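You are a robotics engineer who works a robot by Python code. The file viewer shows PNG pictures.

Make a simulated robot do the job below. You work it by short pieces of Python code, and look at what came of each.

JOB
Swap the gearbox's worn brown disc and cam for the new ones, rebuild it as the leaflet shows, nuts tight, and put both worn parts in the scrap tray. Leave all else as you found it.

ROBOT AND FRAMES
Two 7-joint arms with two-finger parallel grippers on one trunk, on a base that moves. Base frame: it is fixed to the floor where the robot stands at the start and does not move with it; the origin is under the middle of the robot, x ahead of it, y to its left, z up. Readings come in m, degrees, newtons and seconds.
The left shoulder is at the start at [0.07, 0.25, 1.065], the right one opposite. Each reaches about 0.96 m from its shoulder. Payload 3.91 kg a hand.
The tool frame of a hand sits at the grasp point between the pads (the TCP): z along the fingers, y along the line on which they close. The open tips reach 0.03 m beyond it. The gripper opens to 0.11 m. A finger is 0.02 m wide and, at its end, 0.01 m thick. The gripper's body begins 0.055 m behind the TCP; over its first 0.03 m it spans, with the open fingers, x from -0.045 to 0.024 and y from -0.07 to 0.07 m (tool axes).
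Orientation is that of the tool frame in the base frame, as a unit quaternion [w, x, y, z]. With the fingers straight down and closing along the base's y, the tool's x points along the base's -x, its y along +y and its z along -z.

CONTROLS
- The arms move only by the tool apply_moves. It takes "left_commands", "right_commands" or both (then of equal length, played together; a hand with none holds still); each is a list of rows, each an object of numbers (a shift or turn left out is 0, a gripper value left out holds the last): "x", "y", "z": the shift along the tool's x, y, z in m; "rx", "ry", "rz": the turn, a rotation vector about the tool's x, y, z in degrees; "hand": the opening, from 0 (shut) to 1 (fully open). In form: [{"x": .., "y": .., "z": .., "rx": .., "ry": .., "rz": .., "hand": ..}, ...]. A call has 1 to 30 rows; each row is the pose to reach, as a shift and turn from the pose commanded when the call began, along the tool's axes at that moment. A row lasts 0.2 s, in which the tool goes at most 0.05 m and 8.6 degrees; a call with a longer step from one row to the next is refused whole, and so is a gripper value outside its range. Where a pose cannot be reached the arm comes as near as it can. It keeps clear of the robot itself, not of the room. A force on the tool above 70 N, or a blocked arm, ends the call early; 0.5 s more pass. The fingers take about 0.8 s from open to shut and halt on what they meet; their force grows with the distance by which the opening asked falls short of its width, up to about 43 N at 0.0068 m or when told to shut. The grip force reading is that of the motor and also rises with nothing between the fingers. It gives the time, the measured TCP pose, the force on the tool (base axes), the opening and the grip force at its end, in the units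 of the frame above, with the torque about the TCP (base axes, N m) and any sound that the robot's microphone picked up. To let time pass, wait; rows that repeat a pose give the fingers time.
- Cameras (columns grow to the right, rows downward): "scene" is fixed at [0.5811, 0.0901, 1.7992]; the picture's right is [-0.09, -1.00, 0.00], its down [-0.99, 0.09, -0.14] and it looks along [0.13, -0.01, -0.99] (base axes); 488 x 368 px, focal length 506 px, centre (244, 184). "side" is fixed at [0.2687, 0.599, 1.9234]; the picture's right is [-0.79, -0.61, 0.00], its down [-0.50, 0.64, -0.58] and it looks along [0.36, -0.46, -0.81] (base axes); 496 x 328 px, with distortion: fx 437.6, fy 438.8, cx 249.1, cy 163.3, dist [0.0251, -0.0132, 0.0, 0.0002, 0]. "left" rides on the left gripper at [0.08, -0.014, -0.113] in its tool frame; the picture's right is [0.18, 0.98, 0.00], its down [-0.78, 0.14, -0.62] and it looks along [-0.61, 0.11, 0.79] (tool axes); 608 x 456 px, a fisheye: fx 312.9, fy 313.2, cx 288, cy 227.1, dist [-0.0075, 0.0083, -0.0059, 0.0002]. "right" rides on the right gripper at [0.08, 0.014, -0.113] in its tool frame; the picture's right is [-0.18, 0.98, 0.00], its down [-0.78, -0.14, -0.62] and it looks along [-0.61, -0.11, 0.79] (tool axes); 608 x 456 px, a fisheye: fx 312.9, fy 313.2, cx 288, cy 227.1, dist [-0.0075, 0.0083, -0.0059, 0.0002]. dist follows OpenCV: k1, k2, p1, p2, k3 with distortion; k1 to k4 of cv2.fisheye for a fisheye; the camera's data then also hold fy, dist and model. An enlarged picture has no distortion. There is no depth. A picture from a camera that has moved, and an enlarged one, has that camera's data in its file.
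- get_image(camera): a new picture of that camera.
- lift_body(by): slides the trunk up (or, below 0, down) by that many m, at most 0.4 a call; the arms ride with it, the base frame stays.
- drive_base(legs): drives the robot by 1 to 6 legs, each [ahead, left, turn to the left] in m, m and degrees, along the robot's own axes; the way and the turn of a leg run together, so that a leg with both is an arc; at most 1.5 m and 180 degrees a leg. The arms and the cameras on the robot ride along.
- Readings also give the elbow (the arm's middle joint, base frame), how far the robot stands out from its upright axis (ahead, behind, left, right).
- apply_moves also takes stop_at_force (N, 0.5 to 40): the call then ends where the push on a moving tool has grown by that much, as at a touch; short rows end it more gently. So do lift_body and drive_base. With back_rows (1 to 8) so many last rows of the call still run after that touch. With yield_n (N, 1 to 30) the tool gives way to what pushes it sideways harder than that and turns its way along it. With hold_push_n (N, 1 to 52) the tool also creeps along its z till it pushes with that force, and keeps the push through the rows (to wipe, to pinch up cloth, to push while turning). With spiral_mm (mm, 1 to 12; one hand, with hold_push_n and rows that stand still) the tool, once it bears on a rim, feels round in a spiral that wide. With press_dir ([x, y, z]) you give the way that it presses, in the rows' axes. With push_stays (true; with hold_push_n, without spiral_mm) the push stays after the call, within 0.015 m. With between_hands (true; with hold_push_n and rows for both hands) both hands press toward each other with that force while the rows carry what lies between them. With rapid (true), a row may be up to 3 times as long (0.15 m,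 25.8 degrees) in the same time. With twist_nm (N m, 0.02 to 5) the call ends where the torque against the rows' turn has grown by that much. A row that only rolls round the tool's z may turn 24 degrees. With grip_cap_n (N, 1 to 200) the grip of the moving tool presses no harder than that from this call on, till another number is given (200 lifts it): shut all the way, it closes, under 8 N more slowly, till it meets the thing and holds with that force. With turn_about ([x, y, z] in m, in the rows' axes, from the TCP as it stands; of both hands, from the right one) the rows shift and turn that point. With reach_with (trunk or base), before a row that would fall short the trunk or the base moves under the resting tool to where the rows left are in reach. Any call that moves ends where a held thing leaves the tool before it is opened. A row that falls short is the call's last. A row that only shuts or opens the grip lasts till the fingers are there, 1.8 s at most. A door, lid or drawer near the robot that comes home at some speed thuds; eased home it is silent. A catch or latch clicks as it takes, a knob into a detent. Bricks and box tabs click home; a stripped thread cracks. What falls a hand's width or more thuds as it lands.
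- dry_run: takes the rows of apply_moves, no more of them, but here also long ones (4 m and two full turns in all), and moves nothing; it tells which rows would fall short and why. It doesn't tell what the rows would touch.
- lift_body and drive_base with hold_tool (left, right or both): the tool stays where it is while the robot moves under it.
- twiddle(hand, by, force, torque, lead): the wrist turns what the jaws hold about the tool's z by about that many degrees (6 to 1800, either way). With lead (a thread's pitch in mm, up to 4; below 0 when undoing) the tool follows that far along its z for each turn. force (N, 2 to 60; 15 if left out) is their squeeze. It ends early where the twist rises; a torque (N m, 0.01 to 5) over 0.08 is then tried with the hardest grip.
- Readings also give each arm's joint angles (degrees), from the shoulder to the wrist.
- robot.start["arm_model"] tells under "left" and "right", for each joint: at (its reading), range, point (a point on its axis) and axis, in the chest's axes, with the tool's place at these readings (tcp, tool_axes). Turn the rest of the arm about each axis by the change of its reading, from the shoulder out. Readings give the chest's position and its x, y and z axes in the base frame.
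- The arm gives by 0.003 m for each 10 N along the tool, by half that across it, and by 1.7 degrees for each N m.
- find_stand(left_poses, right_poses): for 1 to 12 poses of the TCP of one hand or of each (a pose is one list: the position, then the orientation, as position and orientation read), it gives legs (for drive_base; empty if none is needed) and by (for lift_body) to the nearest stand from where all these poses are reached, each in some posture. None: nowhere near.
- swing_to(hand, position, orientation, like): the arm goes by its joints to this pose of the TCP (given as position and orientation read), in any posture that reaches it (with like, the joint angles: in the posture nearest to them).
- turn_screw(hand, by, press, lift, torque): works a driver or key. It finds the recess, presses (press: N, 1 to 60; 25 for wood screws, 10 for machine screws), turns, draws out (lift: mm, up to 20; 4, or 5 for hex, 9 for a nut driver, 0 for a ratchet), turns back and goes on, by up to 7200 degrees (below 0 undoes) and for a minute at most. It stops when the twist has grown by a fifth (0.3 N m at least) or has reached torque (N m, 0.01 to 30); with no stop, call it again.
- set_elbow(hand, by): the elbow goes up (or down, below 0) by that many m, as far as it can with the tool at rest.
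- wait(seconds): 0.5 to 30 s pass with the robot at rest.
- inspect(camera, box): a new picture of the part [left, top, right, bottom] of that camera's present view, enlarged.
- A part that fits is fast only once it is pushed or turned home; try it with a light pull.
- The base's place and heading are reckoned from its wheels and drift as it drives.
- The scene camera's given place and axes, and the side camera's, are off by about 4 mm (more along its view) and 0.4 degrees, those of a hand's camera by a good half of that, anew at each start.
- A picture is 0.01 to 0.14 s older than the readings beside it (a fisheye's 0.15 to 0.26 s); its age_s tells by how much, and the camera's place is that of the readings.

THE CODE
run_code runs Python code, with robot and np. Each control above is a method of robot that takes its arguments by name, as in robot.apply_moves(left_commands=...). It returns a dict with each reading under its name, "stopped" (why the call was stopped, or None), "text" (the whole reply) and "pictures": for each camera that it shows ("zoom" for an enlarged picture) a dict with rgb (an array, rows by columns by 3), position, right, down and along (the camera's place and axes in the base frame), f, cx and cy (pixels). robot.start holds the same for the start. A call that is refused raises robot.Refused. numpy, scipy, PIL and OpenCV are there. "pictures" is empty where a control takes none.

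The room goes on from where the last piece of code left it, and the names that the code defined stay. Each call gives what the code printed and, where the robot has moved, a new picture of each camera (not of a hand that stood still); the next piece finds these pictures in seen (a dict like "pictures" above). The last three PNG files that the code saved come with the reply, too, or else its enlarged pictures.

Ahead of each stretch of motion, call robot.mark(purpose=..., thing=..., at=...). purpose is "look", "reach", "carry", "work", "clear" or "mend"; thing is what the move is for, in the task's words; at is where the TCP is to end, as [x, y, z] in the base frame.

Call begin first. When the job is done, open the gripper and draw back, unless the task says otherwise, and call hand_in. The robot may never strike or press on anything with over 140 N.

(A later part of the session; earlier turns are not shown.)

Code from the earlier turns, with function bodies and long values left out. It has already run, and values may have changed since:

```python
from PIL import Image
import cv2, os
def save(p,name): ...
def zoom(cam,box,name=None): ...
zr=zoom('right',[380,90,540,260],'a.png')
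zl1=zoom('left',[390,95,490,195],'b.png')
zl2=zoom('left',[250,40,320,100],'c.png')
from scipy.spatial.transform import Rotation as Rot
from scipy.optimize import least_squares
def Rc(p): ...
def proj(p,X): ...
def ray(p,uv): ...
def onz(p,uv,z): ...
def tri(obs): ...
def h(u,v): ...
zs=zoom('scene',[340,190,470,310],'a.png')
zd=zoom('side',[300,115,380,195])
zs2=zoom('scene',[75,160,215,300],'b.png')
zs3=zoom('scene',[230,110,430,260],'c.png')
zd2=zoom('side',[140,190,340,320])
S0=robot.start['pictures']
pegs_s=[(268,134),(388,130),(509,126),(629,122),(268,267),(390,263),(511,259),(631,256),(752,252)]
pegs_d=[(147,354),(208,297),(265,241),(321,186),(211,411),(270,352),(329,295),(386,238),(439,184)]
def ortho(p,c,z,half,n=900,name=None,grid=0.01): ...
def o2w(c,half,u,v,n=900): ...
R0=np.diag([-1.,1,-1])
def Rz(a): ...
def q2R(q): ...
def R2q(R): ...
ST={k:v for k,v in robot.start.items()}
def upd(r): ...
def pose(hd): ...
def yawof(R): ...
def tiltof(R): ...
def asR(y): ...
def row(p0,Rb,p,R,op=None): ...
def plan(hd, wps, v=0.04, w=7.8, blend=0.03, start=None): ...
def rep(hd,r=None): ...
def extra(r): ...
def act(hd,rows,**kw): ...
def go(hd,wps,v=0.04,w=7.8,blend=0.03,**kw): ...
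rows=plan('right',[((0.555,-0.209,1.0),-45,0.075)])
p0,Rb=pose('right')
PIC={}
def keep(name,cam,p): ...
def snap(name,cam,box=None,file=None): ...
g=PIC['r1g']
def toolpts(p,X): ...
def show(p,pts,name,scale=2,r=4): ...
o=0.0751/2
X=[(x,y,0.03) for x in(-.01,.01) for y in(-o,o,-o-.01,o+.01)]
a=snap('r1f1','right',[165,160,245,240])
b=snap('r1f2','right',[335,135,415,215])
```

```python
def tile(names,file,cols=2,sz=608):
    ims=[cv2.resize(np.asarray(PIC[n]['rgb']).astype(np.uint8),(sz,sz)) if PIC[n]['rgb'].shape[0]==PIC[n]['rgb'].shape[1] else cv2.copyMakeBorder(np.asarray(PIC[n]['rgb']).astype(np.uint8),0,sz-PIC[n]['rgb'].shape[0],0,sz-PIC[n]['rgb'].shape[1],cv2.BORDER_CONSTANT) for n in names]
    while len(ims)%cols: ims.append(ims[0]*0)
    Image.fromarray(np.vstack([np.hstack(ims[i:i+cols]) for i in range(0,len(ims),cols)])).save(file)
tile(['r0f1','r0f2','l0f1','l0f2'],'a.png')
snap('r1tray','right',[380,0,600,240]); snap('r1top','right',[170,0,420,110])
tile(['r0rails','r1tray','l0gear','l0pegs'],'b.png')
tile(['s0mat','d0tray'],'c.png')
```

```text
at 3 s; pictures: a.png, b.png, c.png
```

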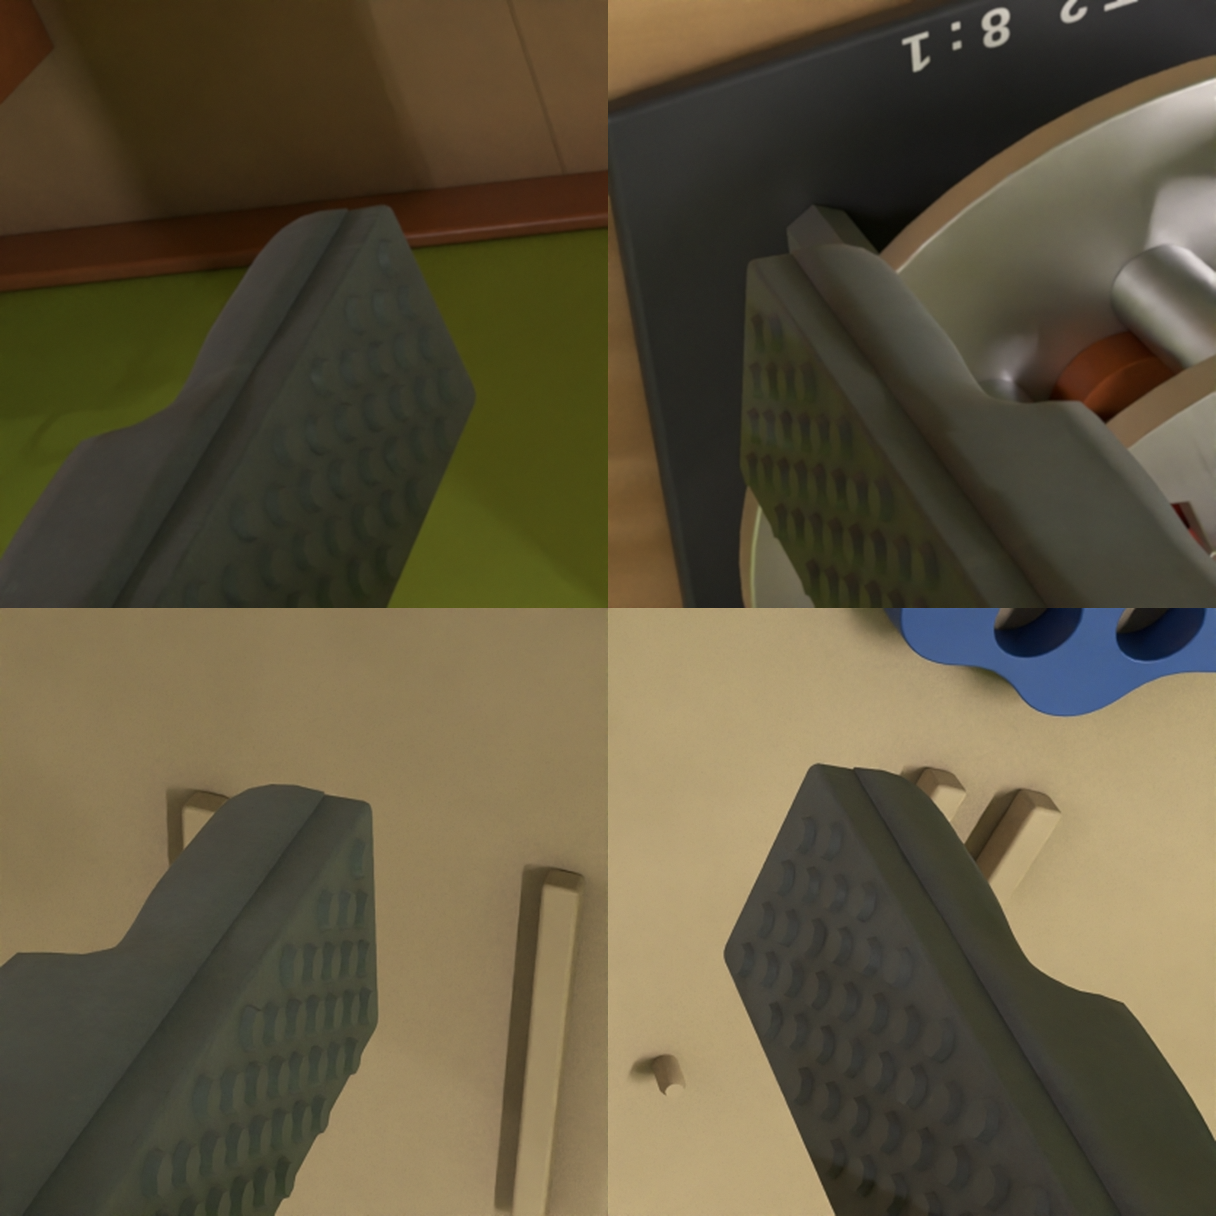

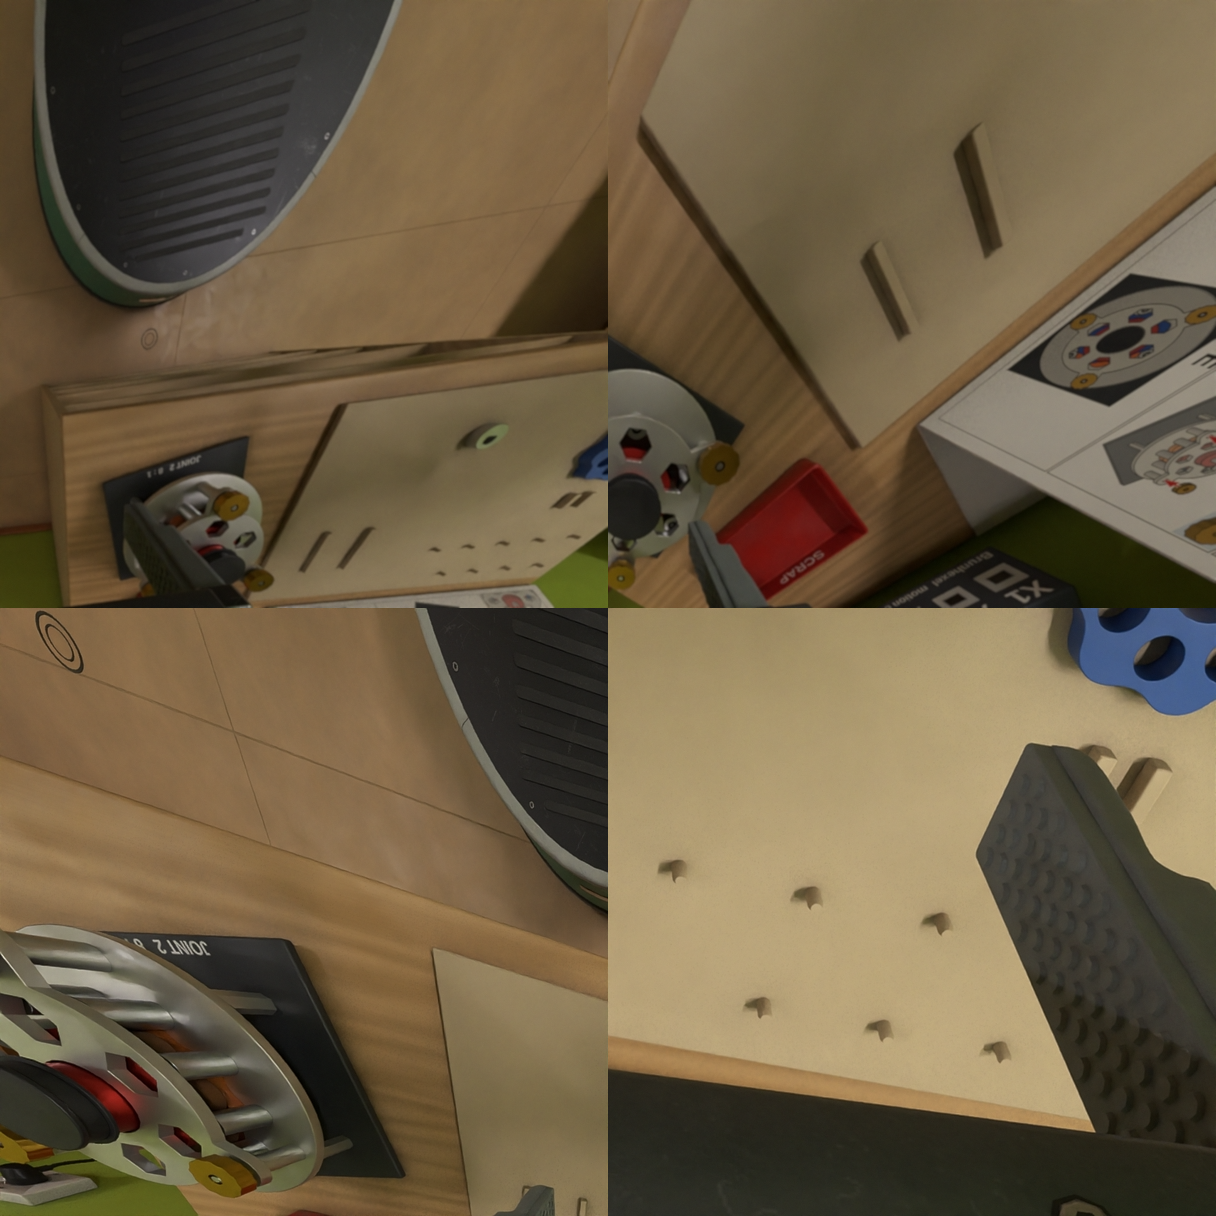

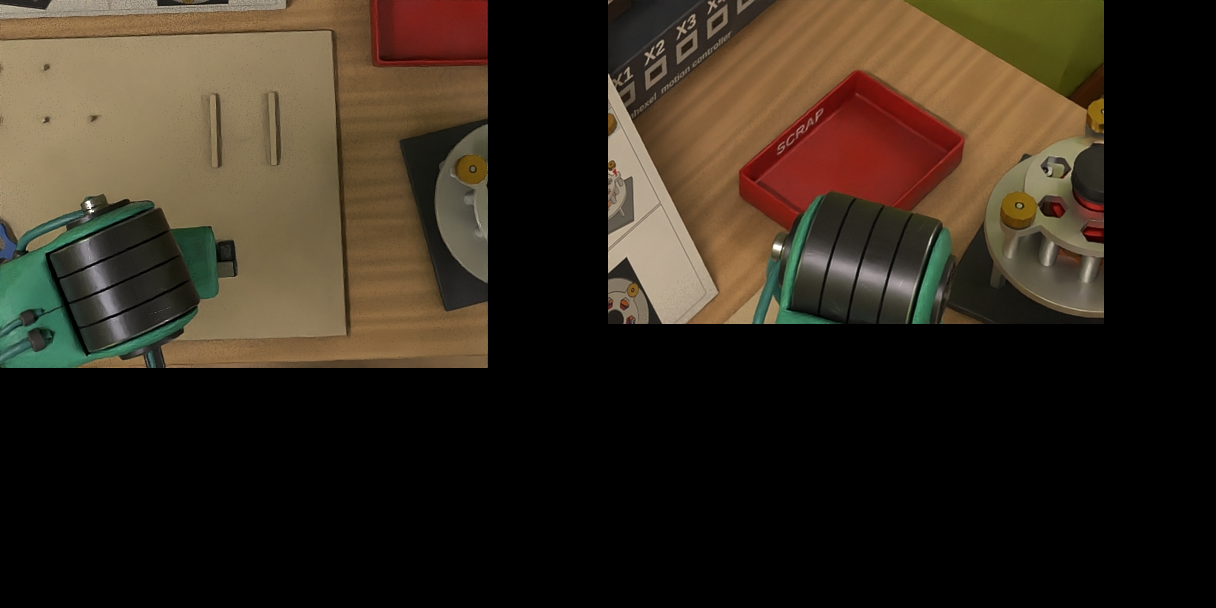

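```python
MN={'right':(np.array([0.0802,0.0142,-0.1135]),None),'left':(np.array([0.0798,-0.0142,-0.1135]),None)}
def orth(M): u,s,v=np.linalg.svd(M); return u@v
Mr=orth((Rc(PIC['zr'])@PIC['zr']['tR']+Rc(PIC['r1'])@PIC['r1']['tR'])/2)
Ml=orth(Rc(zl1)@PIC['zl1']['tR'])
MN={'right':[MN['right'][0],Mr],'left':[MN['left'][0],Ml]}
CE={c:np.zeros(6) for c in('scene','side','left','right')}
def corr(p,e=None):
    e=CE[p['cam']] if e is None else e
    q=dict(p); R=orth(Rc(p)); q['position']=np.asarray(p['position'])+R.T@e[:3]
    R=Rot.from_rotvec(e[3:]).as_matrix()@R; q['right'],q['down'],q['along']=R; return q
def toolfromcam(p):
    m,M=MN[p['cam']]; R=orth(Rc(p)).T@M; return np.asarray(p['position'])-R@m,R
OB=[]
def ob(pt,*lst):
    for n,uv in lst: OB.append((pt,n,np.array(uv,float)))
ob('A',('zs',h(586,603)),('zd',h(657,288)),('zr',h(643,596)),('r1g',h(208,333)),('r0rails',(231,505)))
ob('B',('zs',h(347,262)),('zd',h(335,249)),('zr',h(787,998)),('r1g',h(943,421)),('l0gear',(216,572)))
ob('C',('zs',h(747,236)),('zd',h(506,62)),('r1g',h(521,897)))
ob('pNL',('zs',h(267,686)),('zd',h(576,610)),('zr',h(721,220)),('l0gear',(289,332)))
ob('pFL',('zs',h(131,176)),('r1g',h(1045,249)),('l0tray',h(420,280)))
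ob('pNR',('zs',h(772,560)),('r1g',h(138,575)),('zd',h(731,300)))
ob('pFR',('zs',h(623,56)),('r1g',h(677,811)))
ob('mNR',('s0mat',(346,334)),('r1tray',(35,117)),('r0rails',(345,404)),('l0gear',(433,341)))
ob('mFR',('s0mat',(331,31)),('r1tray',(255,447)))
ob('r2n',('s0mat',(274,164)),('r1tray',(272,243)))
ob('r2f',('s0mat',(272,93)),('r1tray',(305,333)))
ob('r1n',('s0mat',(215,166)),('r1tray',(373,124)),('l0tray',h(1050,362)))
ob('r1f',('s0mat',(212,95)),('l0tray',h(1033,549)))
for i,(a,b) in enumerate(zip(pegs_s,pegs_d)): ob(f'peg{i}',('zs2',h(*a)),('zd2',h(*b)))
for i,uv in zip((8,7,6,3,2,1),[(677,877),(813,903),(944,929),(763,1013),(885,1036),(1004,1058)]): ob(f'peg{i}',('l0pegs',(uv[0]-608,uv[1]-608)))
ob('cam',('zl2',proj(zl2,[*o2w((0.503,0.127),0.02,439,402),0.835])[0]),('zd2',h(735,269)),('r0rails',(491,437)))
ob('blue',('zl1',proj(zl1,[*o2w((0.54,0.31),0.06,561,416),0.835])[0]),('zs2',h(455,617)))
FO=[('r0f1',1,-1,(388,205)),('r0f1',-1,-1,(476,397)),('r0f2',1,1,(140,262)),('r0f2',-1,1,(134,465)),
    ('l0f1',1,-1,(370,194)),('l0f1',-1,-1,(378,417)),('l0f2',1,1,(206,156)),('l0f2',-1,1,(115,347)),
    ('r1f1',1,-1,h(685,302)),('r1f1',-1,-1,h(851,722)),('r1f2',1,1,h(311,342))]
WP={}
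def bundle(verbose=True):
    pts=sorted({o[0] for o in OB}); cams=list(CE)
    X0=[WP[k] if k in WP else tri([(PIC[n],uv) for pt,n,uv in OB if pt==k])[0] for k in pts]
    x0=np.r_[np.concatenate([CE[c] for c in cams]),0,0,0,np.ravel(X0)]
    def res(x,det=False):
        E={c:x[6*i:6*i+6] for i,c in enumerate(cams)}; dy,dz,dx=x[24:27]; X=dict(zip(pts,x[27:].reshape(-1,3)))
        C={n:corr(PIC[n],E[PIC[n]['cam']]) for n in {o[1] for o in OB}|{o[0] for o in FO}}
        r=[];d=[]
        for k,n,uv in OB:
            v=X[k]-C[n]['position']; e=np.cross(v,ray(C[n],uv)[0]); s=0.0002+0.0006*np.linalg.norm(v)
            r.append(e/s); d.append((k,n,np.linalg.norm(e)*1000))
        for n,sx,sy,uv in FO:
            tp,tR=toolfromcam(PIC[n]); P=tp+tR@np.array([sx*(0.01+dx),sy*(PIC[n]['op']/2+dy),0.03+dz])
            e=np.cross(P-C[n]['position'],ray(C[n],uv)[0]); r.append(e/0.00015); d.append(('f',n,np.linalg.norm(e)*1000))
        for c in cams:
            k=1 if c in('scene','side') else .6
            r.append(E[c][:3]/(k*np.array([.004,.004,.007]))); r.append(E[c][3:]/(k*0.007))
        r.append([dy/0.002,dz/0.0004,dx/0.0005])
        r.append([(X['A'][2]-X['B'][2])/0.0003,(X['A'][2]-X['C'][2])/0.0003])
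        return d if det else np.concatenate(r)
    s=least_squares(res,x0,loss='soft_l1',x_scale=0.001)
    for i,c in enumerate(cams): CE[c]=s.x[6*i:6*i+6]
    WP.update(dict(zip(pts,s.x[27:].reshape(-1,3))))
    if verbose:
        for c in cams: print(c,CE[c][:3]*1000,np.degrees(CE[c][3:]))
        print('pad',s.x[24:27]*1000)
        print([(a,b,round(c,1)) for a,b,c in res(s.x,True) if c>0.5 or a=='f'])
bundle()
for k,v in WP.items(): print(k,v)
print([np.linalg.norm(WP[a]-WP[b]) for a,b in('AB','BC','CA')], (WP['A']+WP['B']+WP['C'])/3)
```

```text
scene [-2.9823  0.8347  8.759 ] [ 0.3208  0.1034 -0.0036]
side [0.3907 0.8757 6.6688] [ 0.1116  0.1608 -0.1865]
left [-1.4171 -1.6809  4.8235] [-0.1154  0.4876  0.3482]
right [ 0.6799 -1.2959  3.7957] [ 0.3798 -0.5257 -0.0867]
pad [ 0.5644 -0.1296 -0.4199]
[('A', 'zs', np.float64(0.8)), ('A', 'zd', np.float64(0.9)), ('A', 'zr', np.float64(0.9)), ('A', 'r1g', np.float64(0.7)), ('A', 'r0rails', np.float64(3.0)), ('B', 'zs', np.float64(0.7)), ('B', 'zr', np.float64(0.6)), ('B', 'r1g', np.float64(0.8)), ('C', 'zs', np.float64(0.9)), ('C', 'zd', np.float64(0.7)), ('pNL', 'zs', np.float64(0.7)), ('pNL', 'zd', np.float64(1.9)), ('pNL', 'zr', np.float64(1.3)), ('pNL', 'l0gear', np.float64(1.5)), ('pNR', 'zs', np.float64(0.6)), ('mNR', 'r1tray', np.float64(1.1)), ('mNR', 'r0rails', np.float64(0.9)), ('mNR', 'l0gear', np.float64(0.6)), ('mFR', 's0mat', np.float64(0.7)), ('r2n', 's0mat', np.float64(1.3)), ('r1n', 's0mat', np.float64(2.6)), ('cam', 'zd2', np.float64(0.9)), ('blue', 'zs2', np.float64(0.6)), ('f', 'r0f1', np.float64(0.1)), ('f', 'r0f1', np.float64(0.2)), ('f', 'r0f2', np.float64(0.1)), ('f', 'r0f2', np.float64(0.3)), ('f', 'l0f1', np.float64(0.1)), ('f', 'l0f1', np.float64(0.1)), ('f', 'l0f2', np.float64(0.1)), ('f',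 'l0f2', np.float64(0.0)), ('f', 'r1f1', np.float64(0.1)), ('f', 'r1f1', np.float64(0.2)), ('f', 'r1f2', np.float64(0.1))]
A [ 0.4898 -0.1997  0.9145]
B [ 0.5904 -0.1444  0.9146]
C [ 0.5873 -0.259   0.9145]
blue [0.5495 0.2979 0.8175]
cam [0.5083 0.1236 0.8202]
mFR [ 0.7336 -0.0535  0.8123]
mNR [ 0.4501 -0.0378  0.8071]
pFL [ 0.6239 -0.1084  0.8103]
pFR [ 0.6473 -0.2672  0.8149]
pNL [ 0.4638 -0.1318  0.8097]
pNR [ 0.4881 -0.293   0.8121]
peg0 [0.7311 0.3568 0.8146]
peg1 [0.7284 0.3123 0.8141]
peg2 [0.7261 0.2677 0.8136]
peg3 [0.7236 0.2231 0.8134]
peg4 [0.6817 0.3594 0.8149]
peg5 [0.6795 0.315  0.8136]
peg6 [0.6765 0.2705 0.8137]
peg7 [0.6736 0.2258 0.8144]
peg8 [0.6714 0.1812 0.8144]
r1f [0.6826 0.0656 0.8156]
r1n [0.613  0.0697 0.8189]
r2f [0.6794 0.0085 0.8181]
r2n [0.611  0.0142 0.8202]
[np.float64(0.11475557581015677), np.float64(0.1146287130749422), np.float64(0.11408591433920617)] [ 0.5558 -0.201   0.9145]
at 3 s; pictures: none, as the robot has not moved
```

```python
def C(n): return corr(PIC[n])
def sample(p,X,ch=None):
    uv=proj(p,X).astype(np.float32); im=np.asarray(p['rgb']).astype(np.float32)
    n=len(uv); pad=(-n)%1000; uv=np.r_[uv,np.zeros((pad,2),np.float32)].reshape(-1,1000,2)
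    return cv2.remap(im,uv[...,0],uv[...,1],cv2.INTER_CUBIC).reshape(-1,3)[:n]
def fitcirc(p,c,r,z,win=0.0012,arc=(0,360),n=120,fixr=False,iters=3,ret=False):
    from scipy.ndimage import gaussian_filter1d
    c=np.array(c[:2],float)
    arcs=arc if isinstance(arc[0],(tuple,list)) else [arc]
    th=np.radians(np.concatenate([np.linspace(a,b,max(4,int(n*(b-a)/360)),endpoint=False) for a,b in arcs]))
    for it in range(iters):
        d=np.linspace(-win,win,61); D=np.stack([np.cos(th),np.sin(th)],1)
        X=c+(r+d)[None,:,None]*D[:,None,:]; X=np.concatenate([X,np.full(X.shape[:2]+(1,),z)],2)
        I=sample(p,X.reshape(-1,3)).reshape(len(th),61,3); I=gaussian_filter1d(I,1,axis=0)
        G=np.linalg.norm(gaussian_filter1d(I,max(1,0.00008/(d[1]-d[0])),axis=1,order=1),axis=2); k=G[:,3:-3].argmax(1)+3
        E=c+(r+d[k])[:,None]*D
        s=least_squares(lambda x:(np.linalg.norm(E-x[:2],axis=1)-(r if fixr else x[2]))*1000,[*c,r],loss='cauchy',f_scale=0.08,x_scale=1e-3)
        c=s.x[:2]; r=r if fixr else s.x[2]; win=max(win*0.6,0.0004)
    out=(c,float(r),float(np.median(abs(s.fun))))
    return out+(E,) if ret else out
g=C('r1g')
for nm,uv in dict(A=(208,333),B=(943,421),C=(521,897)).items():
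    c=onz(g,h(*uv),0.9145); print(nm,c,fitcirc(g,c,0.0131,0.9145))
ctr=np.mean([onz(g,h(*uv),0.9145) for uv in[(208,333),(943,421),(521,897)]],0); print('ctr',ctr,toolfromcam(PIC['r1g'])[0],pose('right')[0])
for z in(0.925,0.93,0.935): print('knob',z,fitcirc(g,onz(g,h(560,608),z),0.022,z,win=0.002))
for z in(0.90,0.905): print('cover',z,fitcirc(g,onz(g,h(560,207),z)[:2]+0.053*np.array([.707,-.707]),0.053,z,win=0.003,arc=[(95,170),(-40,50),(190,270)]))
ortho(g,ctr,0.903,0.085,name='a.png'); ortho(g,ctr,0.93,0.04,name='b.png')
Image.fromarray(cv2.resize(PIC['l0gear']['rgb'][300:608,0:420],None,fx=3,fy=3,interpolation=cv2.INTER_CUBIC)).save('c.png')
```

```text
A [ 0.4891 -0.1995  0.9145] (array([ 0.4892, -0.1997]), 0.012643819025155758, 0.1307443550764495)
B [ 0.5895 -0.1443  0.9145] (array([ 0.5895, -0.1445]), 0.012586397799846367, 0.16327248771644873)
C [ 0.5874 -0.2592  0.9145] (array([ 0.5873, -0.2591]), 0.012754160397212902, 0.13697065854730103)
ctr [ 0.5554 -0.201   0.9145] [ 0.5538 -0.2068  1.0009] [ 0.5542 -0.2071  0.9993]
knob 0.925 (array([ 0.5559, -0.2018]), 0.02200043447187434, 0.08378334713991104)
knob 0.93 (array([ 0.5546, -0.2002]), 0.021408003727750022, 0.07711787165770069)
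knob 0.935 (array([ 0.5533, -0.1985]), 0.020813448870929264, 0.07094458291125906)
cover 0.9 (array([ 0.5613, -0.194 ]), 0.05307684082938291, 0.5144968167372505)
cover 0.905 (array([ 0.5608, -0.1933]), 0.0506422683956591, 0.4821584023251696)
at 3 s; pictures: a.png, b.png, c.png
```

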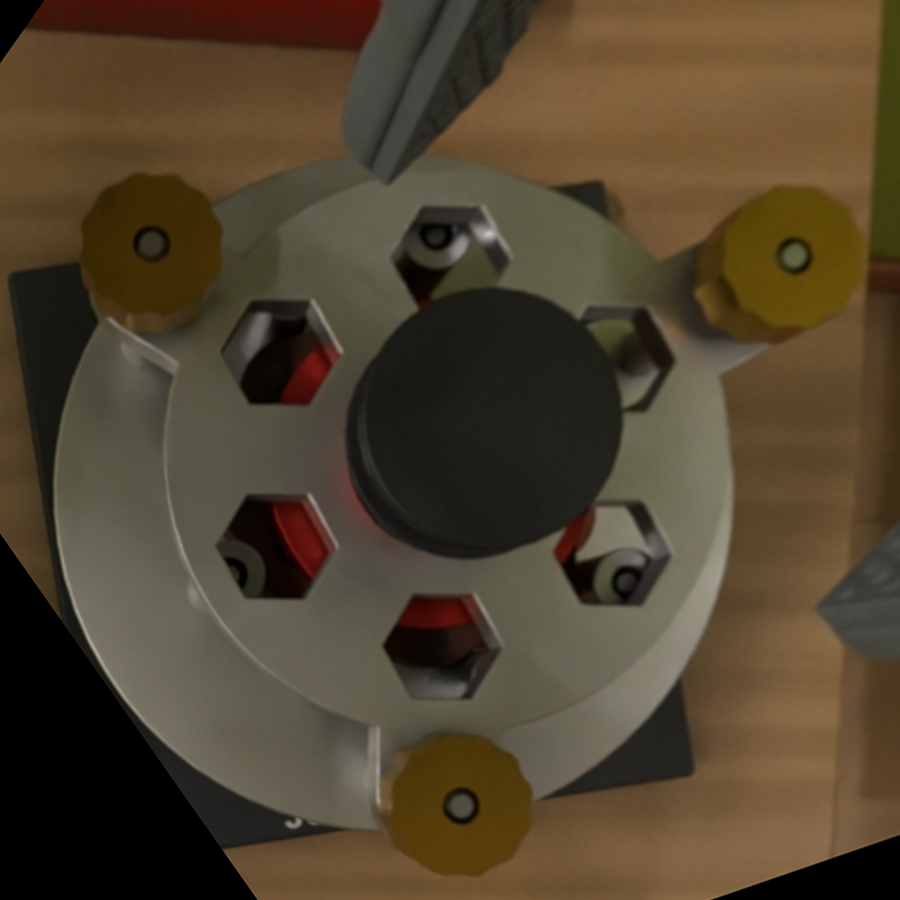

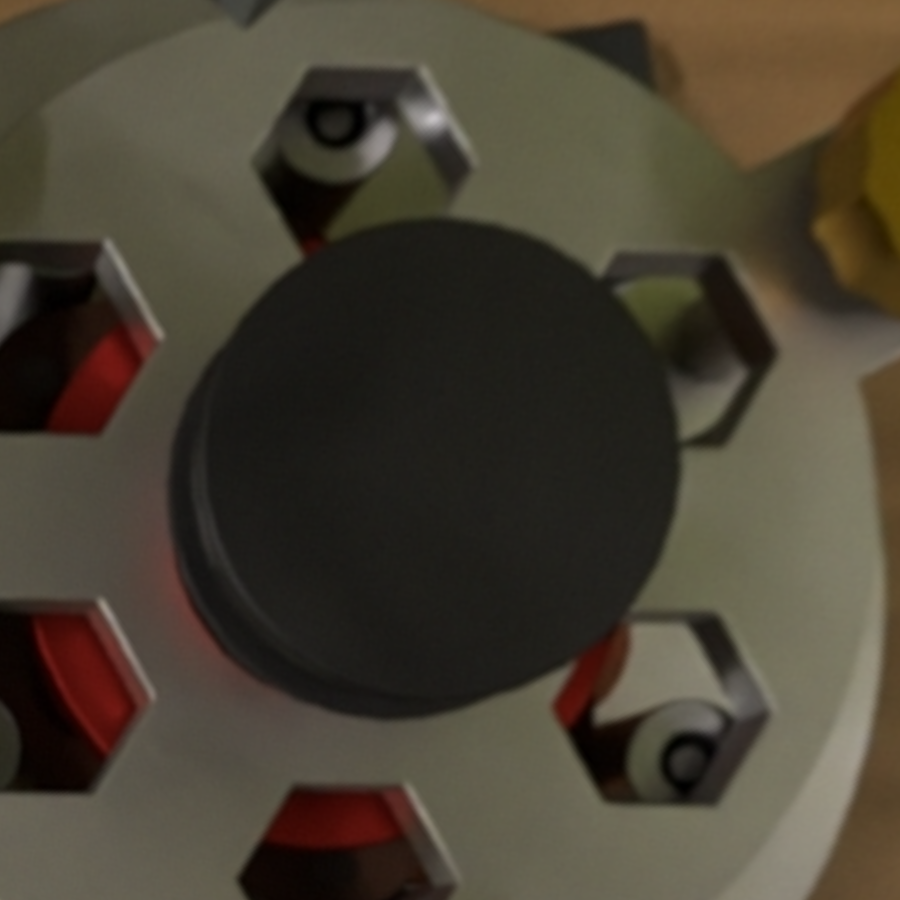

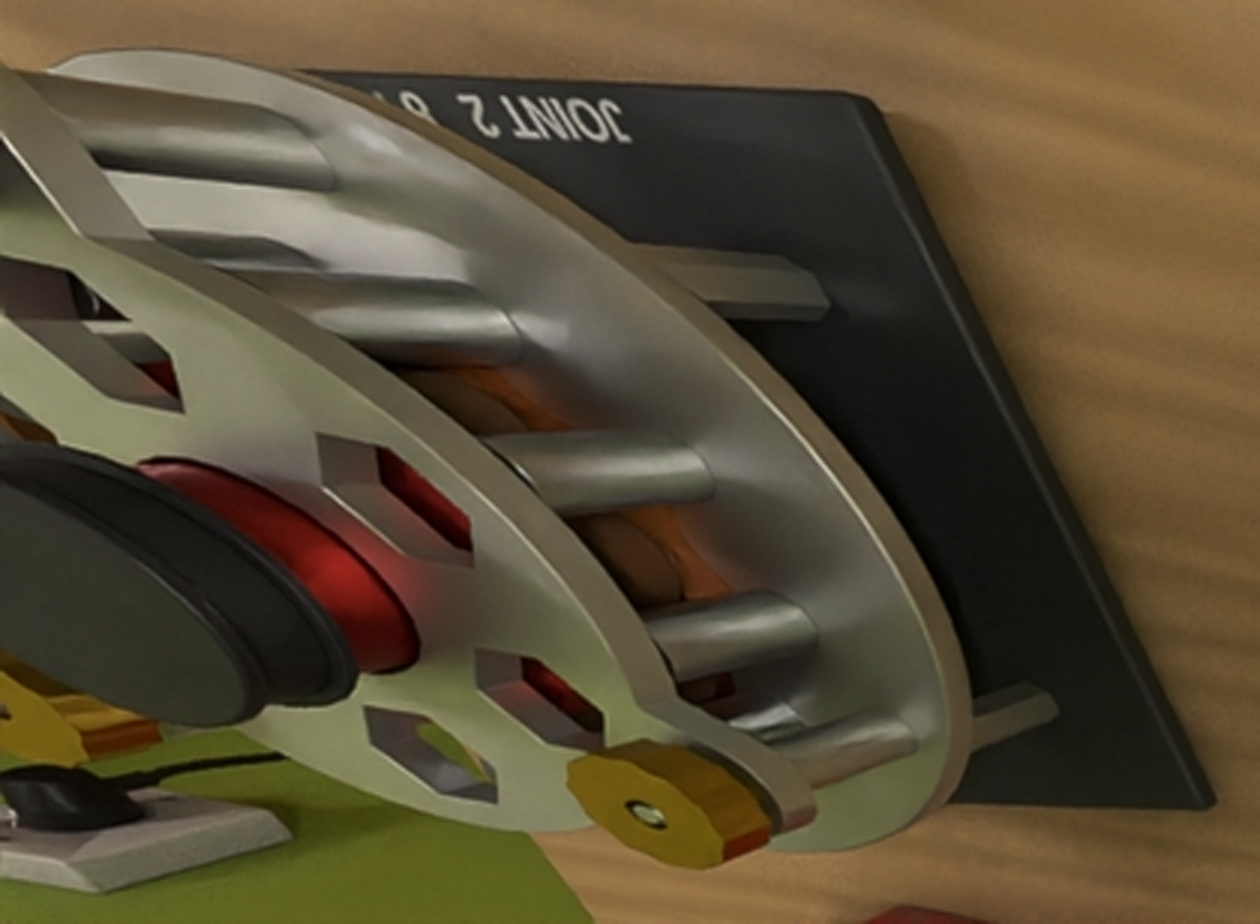

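```python
def cpose(hd):
    p=robot.get_image(camera=hd)['pictures'][hd]; p=dict(p); p['cam']=hd; return toolfromcam(p)
LOG=[]
def go(hd,wps,v=0.04,w=7.8,blend=0.03,start=None,**kw):
    st=cpose(hd) if start is None else start
    r=act(hd,plan(hd,wps,v,w,blend,start=st),**kw)
    p,R=cpose(hd); print('   cam-pose',p,f'{yawof(R):.2f}',np.round(tiltof(R),2),'err mm',np.round((p-np.array(wps[-1][0]))*1000,1))
    LOG.append((hd,pose(hd),(p,R))); return r
GC=np.array([0.5554,-0.2010])
robot.mark(purpose='reach',thing='black knob of the gearbox',at=[*GC,0.943])
go('right',[((*GC,0.972),-45,0.062),((*GC,0.943),-45,0.058)],v=0.02,blend=0.01)
snap('r2g','right',[160,60,440,340],'a.png')
g=C('r2g'); print(fitcirc(g,GC,0.0218,0.927,win=0.002))
```

```text
r t=4.7 p=[ 0.5561 -0.2015  0.9428] yaw=-45.03 tilt=[0.34 0.23] F=[0.0, -0.1, -0.5] T=[0.01, -0.03, 0.0] op=0.0577 g=0.2 stop=None
  > right joints allow a turn about the tool's z of: [240.0, -100.0]
   cam-pose [ 0.5545 -0.2022  0.9425] -45.04 [0.31 0.08] err mm [-0.9 -1.2 -0.5]
(array([ 0.5551, -0.2014]), 0.021498451830405493, 0.08881923958285395)
at 5 s; pictures: scene, right, side, a.png
```

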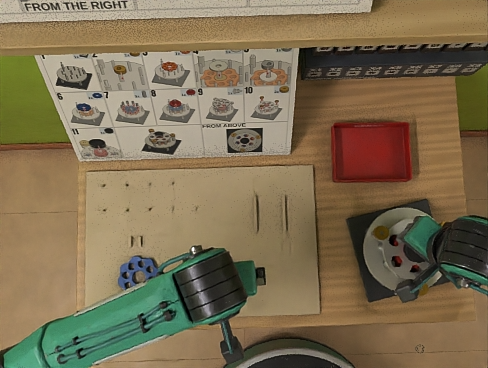

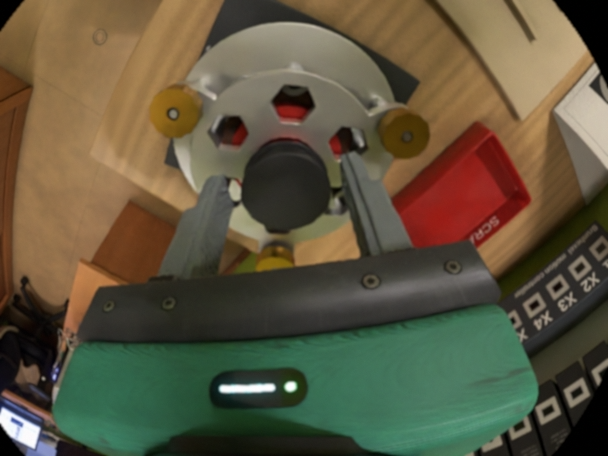

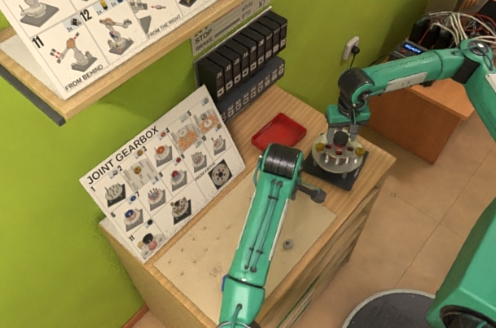

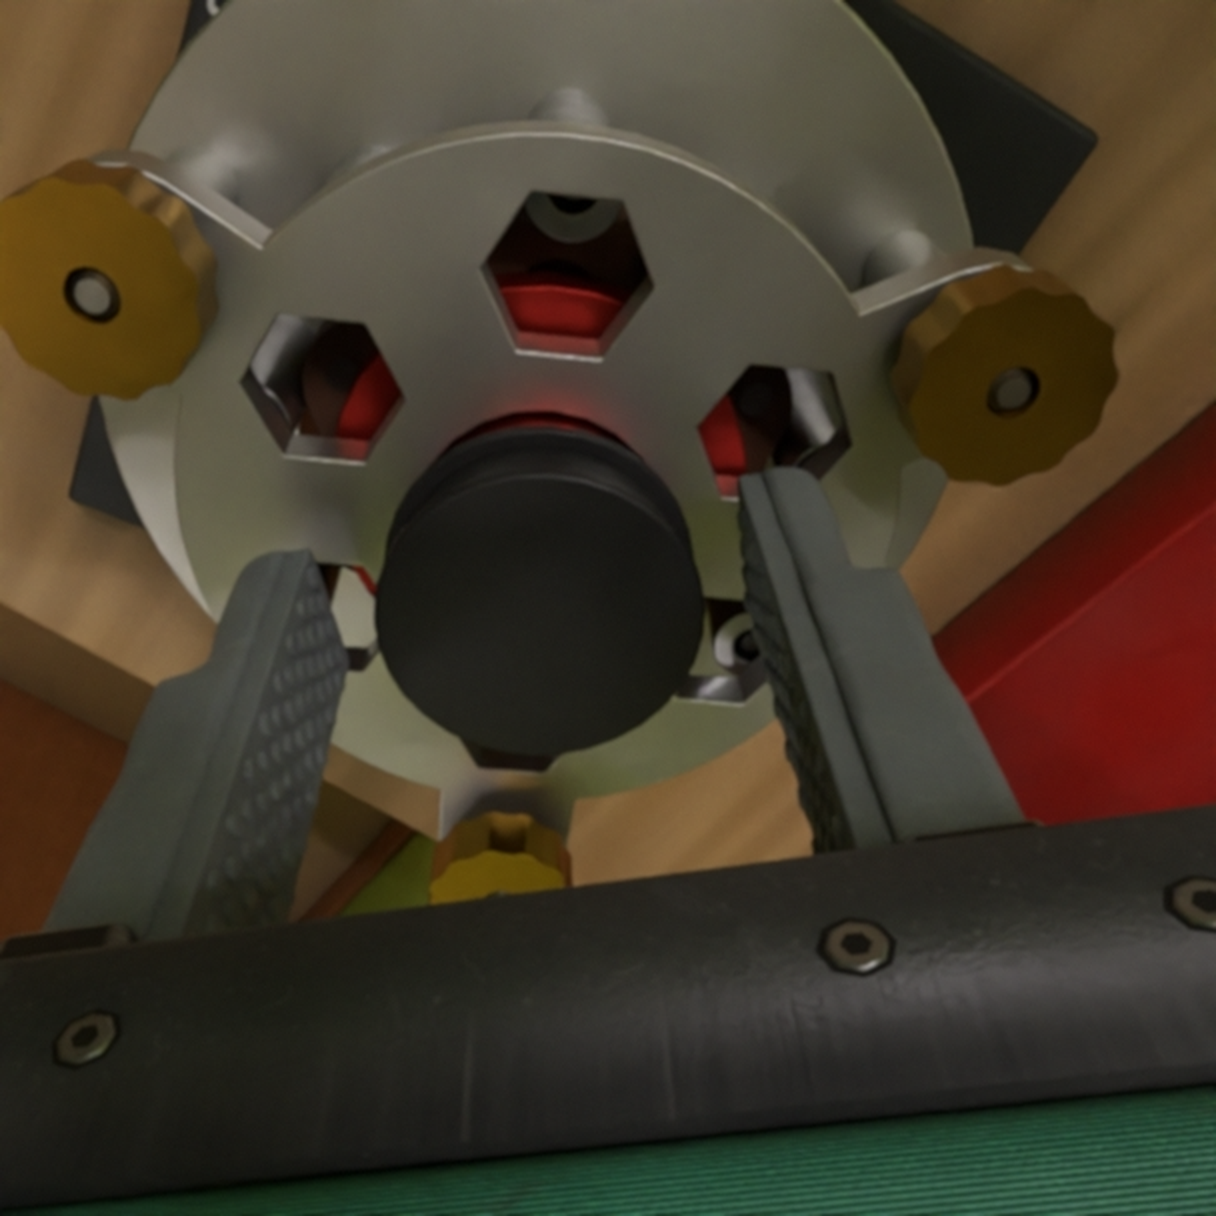

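```python
snap('r2A','right',[140,75,220,155]); snap('r2B','right',[365,95,445,175])
robot.mark(purpose='reach',thing='black knob of the gearbox',at=[*GC,0.9425])
act('right',[dict(y=0.001,hand=0.44),dict(y=0.001,hand=0.0),dict(y=0.001,hand=0.0)],grip_cap_n=30)
KN=cpose('right'); print(KN[0],yawof(KN[1]))
snap('r3g','right',[200,100,380,280])
robot.mark(purpose='work',thing='pull the black knob off',at=[*GC,0.965])
act('right',[dict(z=-0.003),dict(z=-0.007),dict(z=-0.012),dict(z=-0.017),dict(z=-0.022)],stop_at_force=20)
snap('r4g','right',[200,80,380,260],'a.png'); snap('d4','side',[305,100,385,180],'b.png');
```

```text
r t=6.1 p=[ 0.5569 -0.2028  0.9418] yaw=-45.03 tilt=[0.13 0.32] F=[-0.4, 0.1, 0.4] T=[0.01, 0.0, -0.01] op=0.0429 g=25.9 stop=None
  > right joints allow a turn about the tool's z of: [240.0, -100.0]
[ 0.557  -0.2006  0.9428] -45.0315945255359
r t=7.5 p=[ 0.5574 -0.2021  0.965 ] yaw=-45.03 tilt=[0.13 0.32] F=[-0.3, 0.5, -0.2] T=[-0.01, 0.03, -0.01] op=0.0429 g=25.2 stop=None
  > right joints allow a turn about the tool's z of: [240.0, -100.0]
  > heard: pop
at 8 s; pictures: scene, right, side, a.png, b.png
```

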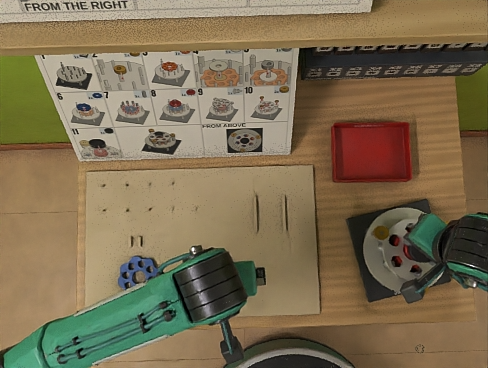

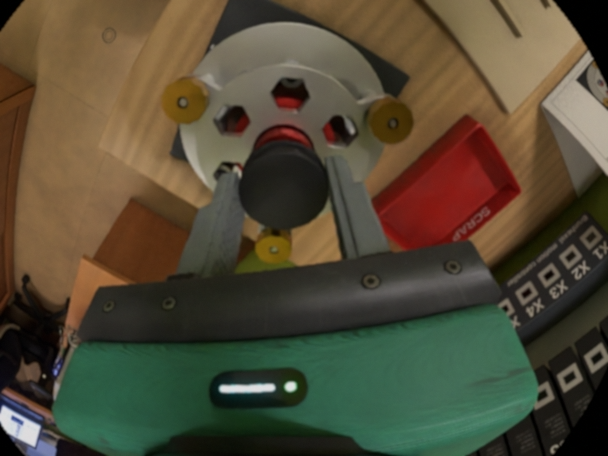

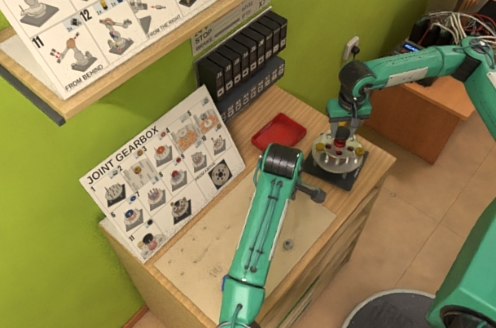

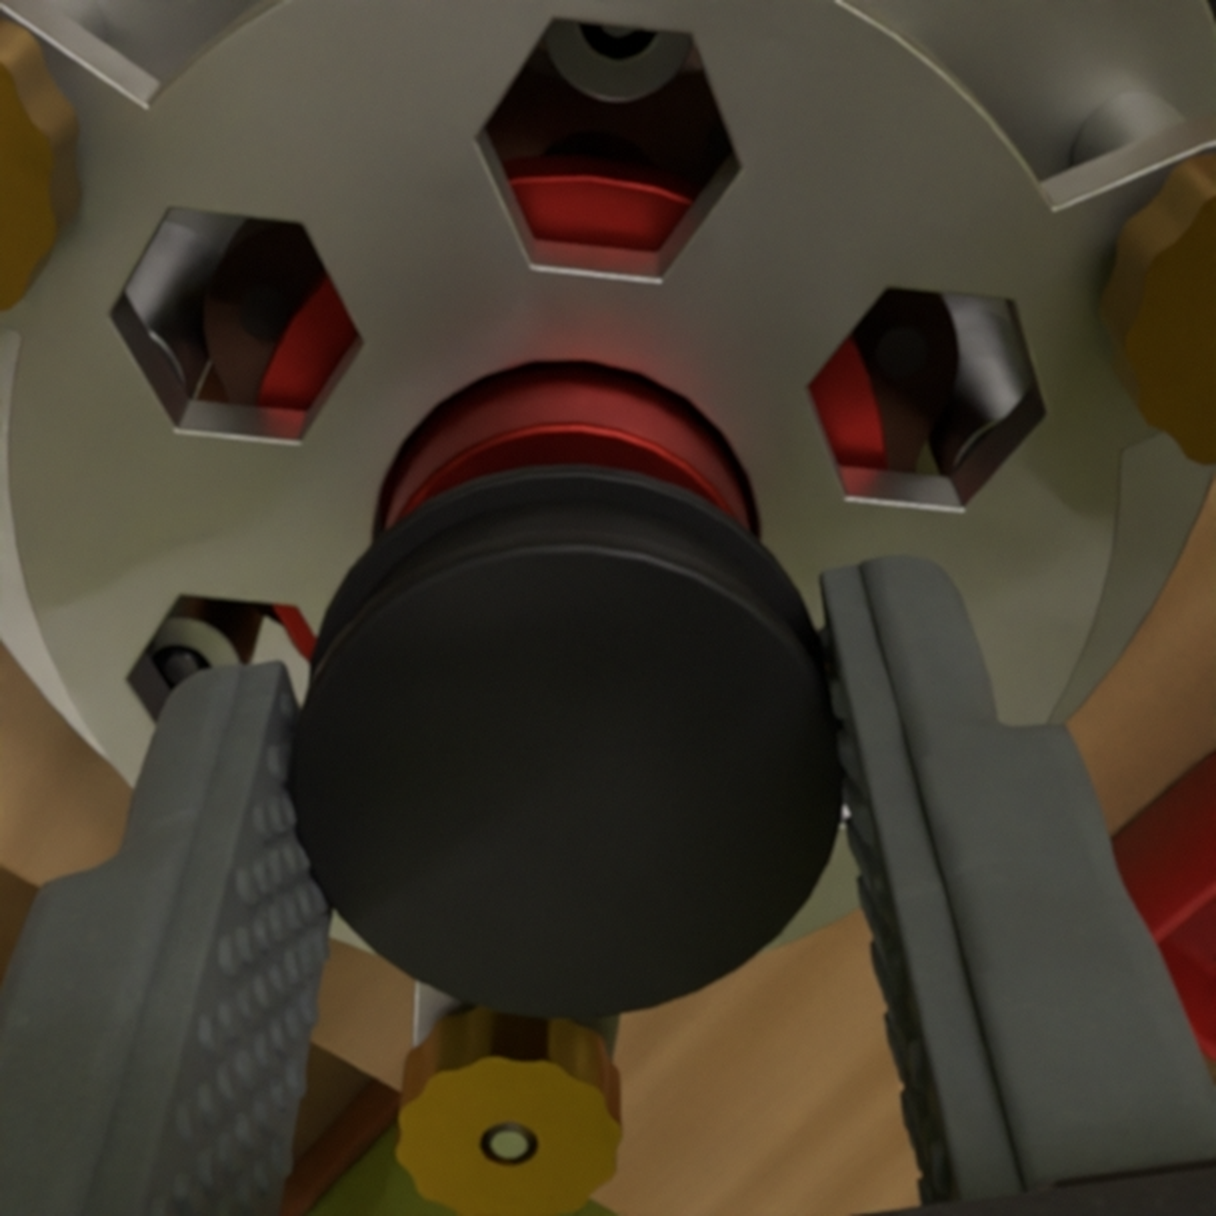

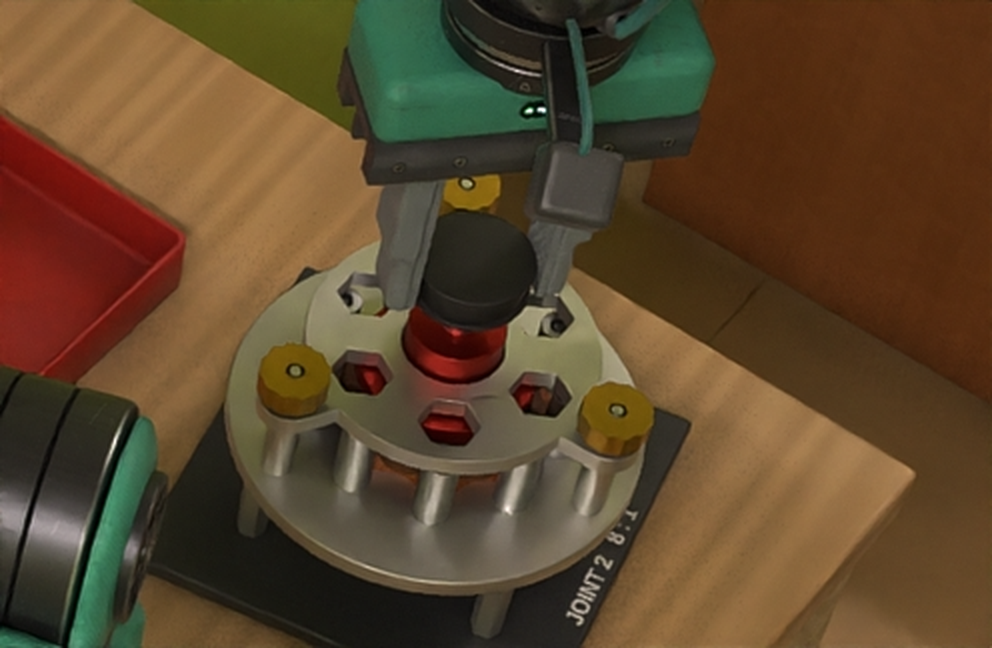

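```python
from scipy.ndimage import gaussian_filter1d
def circ(c,r,z,arc=(0,360),n=60):
    th=np.radians(np.linspace(arc[0],arc[1],n,endpoint=False)); D=np.stack([np.cos(th),np.sin(th),0*th],1)
    return np.array([c[0],c[1],z])+r*D,D
def hexa(c,af,phi,z,n=7):
    X=[];N=[]
    for k in range(6):
        a=np.radians(phi+60*k); d=np.array([np.cos(a),np.sin(a),0]); t=np.array([-d[1],d[0],0])
        for s in np.linspace(-.75,.75,n): X.append(np.array([c[0],c[1],z])+d*af/2+t*s*af/2/np.sqrt(3)); N.append(d)
    return np.array(X),np.array(N)
def cat(L): return np.concatenate([a for a,b in L]),np.concatenate([b for a,b in L])
def pol(r,a): return r*np.array([np.cos(np.radians(a)),np.sin(np.radians(a))])
def findedges(p,X,N,win,thr=1.0):
    d=np.linspace(-win,win,41); T=np.cross(N,[0,0,1.])
    I=sum(sample(p,(X[:,None,:]+d[None,:,None]*N[:,None,:]+s*T[:,None,:]).reshape(-1,3)) for s in(-2e-4,0,2e-4)).reshape(len(X),41,3)/3
    G=np.linalg.norm(gaussian_filter1d(I,max(.8,0.00008/(d[1]-d[0])),axis=1,order=1),axis=2)/(d[1]-d[0])*1e-4
    k=G[:,2:-2].argmax(1)+2; i=np.arange(len(X)); a,b,c=G[i,k-1],G[i,k],G[i,k+1]
    off=d[k]+(d[1]-d[0])*np.clip(.5*(a-c)/np.minimum(a-2*b+c,-1e-9),-1,1)
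    uv=proj(p,X+off[:,None]*N); H,W=p['rgb'].shape[:2]
    ok=(b>thr)&(k>2)&(k<38)&(uv[:,0]>4)&(uv[:,0]<W-5)&(uv[:,1]>4)&(uv[:,1]<H-5)
    return uv,ok
def moved(p,e,piv):
    # the camera shifted by e[:3] and turned by e[3:] about piv (base axes)
    q=dict(p); R=Rot.from_rotvec(e[3:]).as_matrix(); q['position']=piv+R@(np.asarray(p['position'])-piv)+e[:3]
    for k in('right','down','along'): q[k]=R@np.asarray(p[k])
    return q
def onzv(p,uv,z):
    d=ray(p,uv);o=np.asarray(p['position']); return o+d*((z-o[2])/d[:,2])[:,None]
def jointfit(groups,model,m0,msig,wins=(0.002,0.001,0.0005),sp=0.001,sr=0.002,E0=None,thr=1.0):
    # groups: lists of picture names taken at one rest; model(m)->(X,N)
    cs=[[C(n) for n in g] for g in groups]; piv=[toolfromcam(PIC[g[0]])[0] for g in groups]
    x=np.r_[m0,np.zeros(6*len(groups)) if E0 is None else np.ravel(E0)]; nm=len(m0); m0=np.array(m0,float)
    for win in wins:
        X,N=model(x[:nm]); ed=[[findedges(moved(c,x[nm+6*i:nm+6*i+6],piv[i]),X,N,win,thr) for c in g] for i,g in enumerate(cs)]
        def res(x):
            X,N=model(x[:nm]); r=[]
            for i,g in enumerate(cs):
                e=x[nm+6*i:nm+6*i+6]
                for c,(uv,ok) in zip(g,ed[i]):
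                    v=((onzv(moved(c,e,piv[i]),uv[ok],X[ok,2])-X[ok])*N[ok]).sum(1)/(win/6)
                    r.append(np.sign(v)*np.sqrt(np.log1p(v*v))*0.7)
                r.append(e[:3]/sp); r.append(e[3:]/sr)
            r.append((x[:nm]-m0)/np.array(msig)); return np.concatenate(r)
        s=least_squares(res,x,x_scale=np.r_[msig,np.full(6*len(groups),1e-3)],max_nfev=30); x=s.x
    E=x[nm:].reshape(-1,6)
    for i,g in enumerate(groups):
        tp,tR=toolfromcam(PIC[g[0]]); R=Rot.from_rotvec(E[i,3:]).as_matrix()@tR
        for n in g: PIC[n]['E']=E[i]; PIC[n]['piv']=piv[i]
        print(g[0],'fit',tp+E[i,:3],f'{yawof(R):.2f}',np.round(tiltof(R),2),'| cam-fit',np.round(-E[i,:3]*1000,2),np.round(np.degrees(-E[i,3:]),2),'| read-fit',np.round((PIC[g[0]]['tp']-tp-E[i,:3])*1000,2),'n',[int(o.sum()) for u,o in ed[i]])
    return x[:nm],E
def CF(n): return moved(C(n),PIC[n]['E'],PIC[n]['piv']) if 'E' in PIC[n] else C(n)
def TF(n):
    tp,tR=toolfromcam(PIC[n]); e=PIC[n].get('E',np.zeros(6)); return tp+e[:3],Rot.from_rotvec(e[3:]).as_matrix()@tR
def covermodel(m):
    cx,cy,z,phi,Rh,af,Rr,sx,sy,sz,sphi,rb=m; c=np.array([cx,cy]); L=[hexa(c+pol(Rh,phi+60*k),af,phi,z) for k in range(6)]
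    L+=[circ(c,Rr,z,(phi+15+120*k,phi+105+120*k),25) for k in range(3)]
    L+=[circ(np.array([sx,sy])+pol(0.066,sphi+120*k),rb,sz,n=20) for k in range(3)]
    return cat(L)
m0=[*GC,0.902,-61.3,0.0365,0.0195,0.054,*GC,0.9145,-61.3,0.003]
msig=[.002,.002,.003,2,.001,.001,.001,.002,.002,.002,2,.0003]
mc,E=jointfit([['r1g'],['r2g','r2A','r2B'],['r3g'],['r4g']],covermodel,m0,msig,wins=(0.002,0.0012,0.0006,0.0004))
print(mc)
show(CF('r4g'),covermodel(mc)[0],'a.png',r=2); show(CF('r1g'),covermodel(mc)[0],'b.png',r=2)
```

```text
r1g fit [ 0.5544 -0.2073  1.0002] -45.00 [-0.24 -0.11] | cam-fit [-0.61  0.44  0.76] [-0.12  0.04  0.08] | read-fit [-0.21  0.18 -0.88] n [359]
r2g fit [ 0.5549 -0.2015  0.9437] -45.02 [0.19 0.24] | cam-fit [-0.33 -0.77 -1.29] [-0.16 -0.12 -0.02] | read-fit [ 1.24 -0.04 -0.94] n [305, 38, 33]
r3g fit [ 0.5561 -0.2009  0.944 ] -44.94 [-0.02  0.3 ] | cam-fit [ 0.81  0.3  -1.25] [-0.03 -0.13 -0.09] | read-fit [ 0.75 -1.95 -2.24] n [214]
r4g fit [ 0.556  -0.2007  0.964 ] -45.00 [-0.11  0.32] | cam-fit [0.2  0.3  1.61] [-0.01 -0.11  0.03] | read-fit [ 1.4  -1.4   0.97] n [233]
[  0.5558  -0.2009   0.9009 -61.2274   0.0369   0.0199   0.0537   0.5558  -0.2005   0.9144 -61.2587   0.0027]
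at 8 s; pictures: a.png, b.png
```

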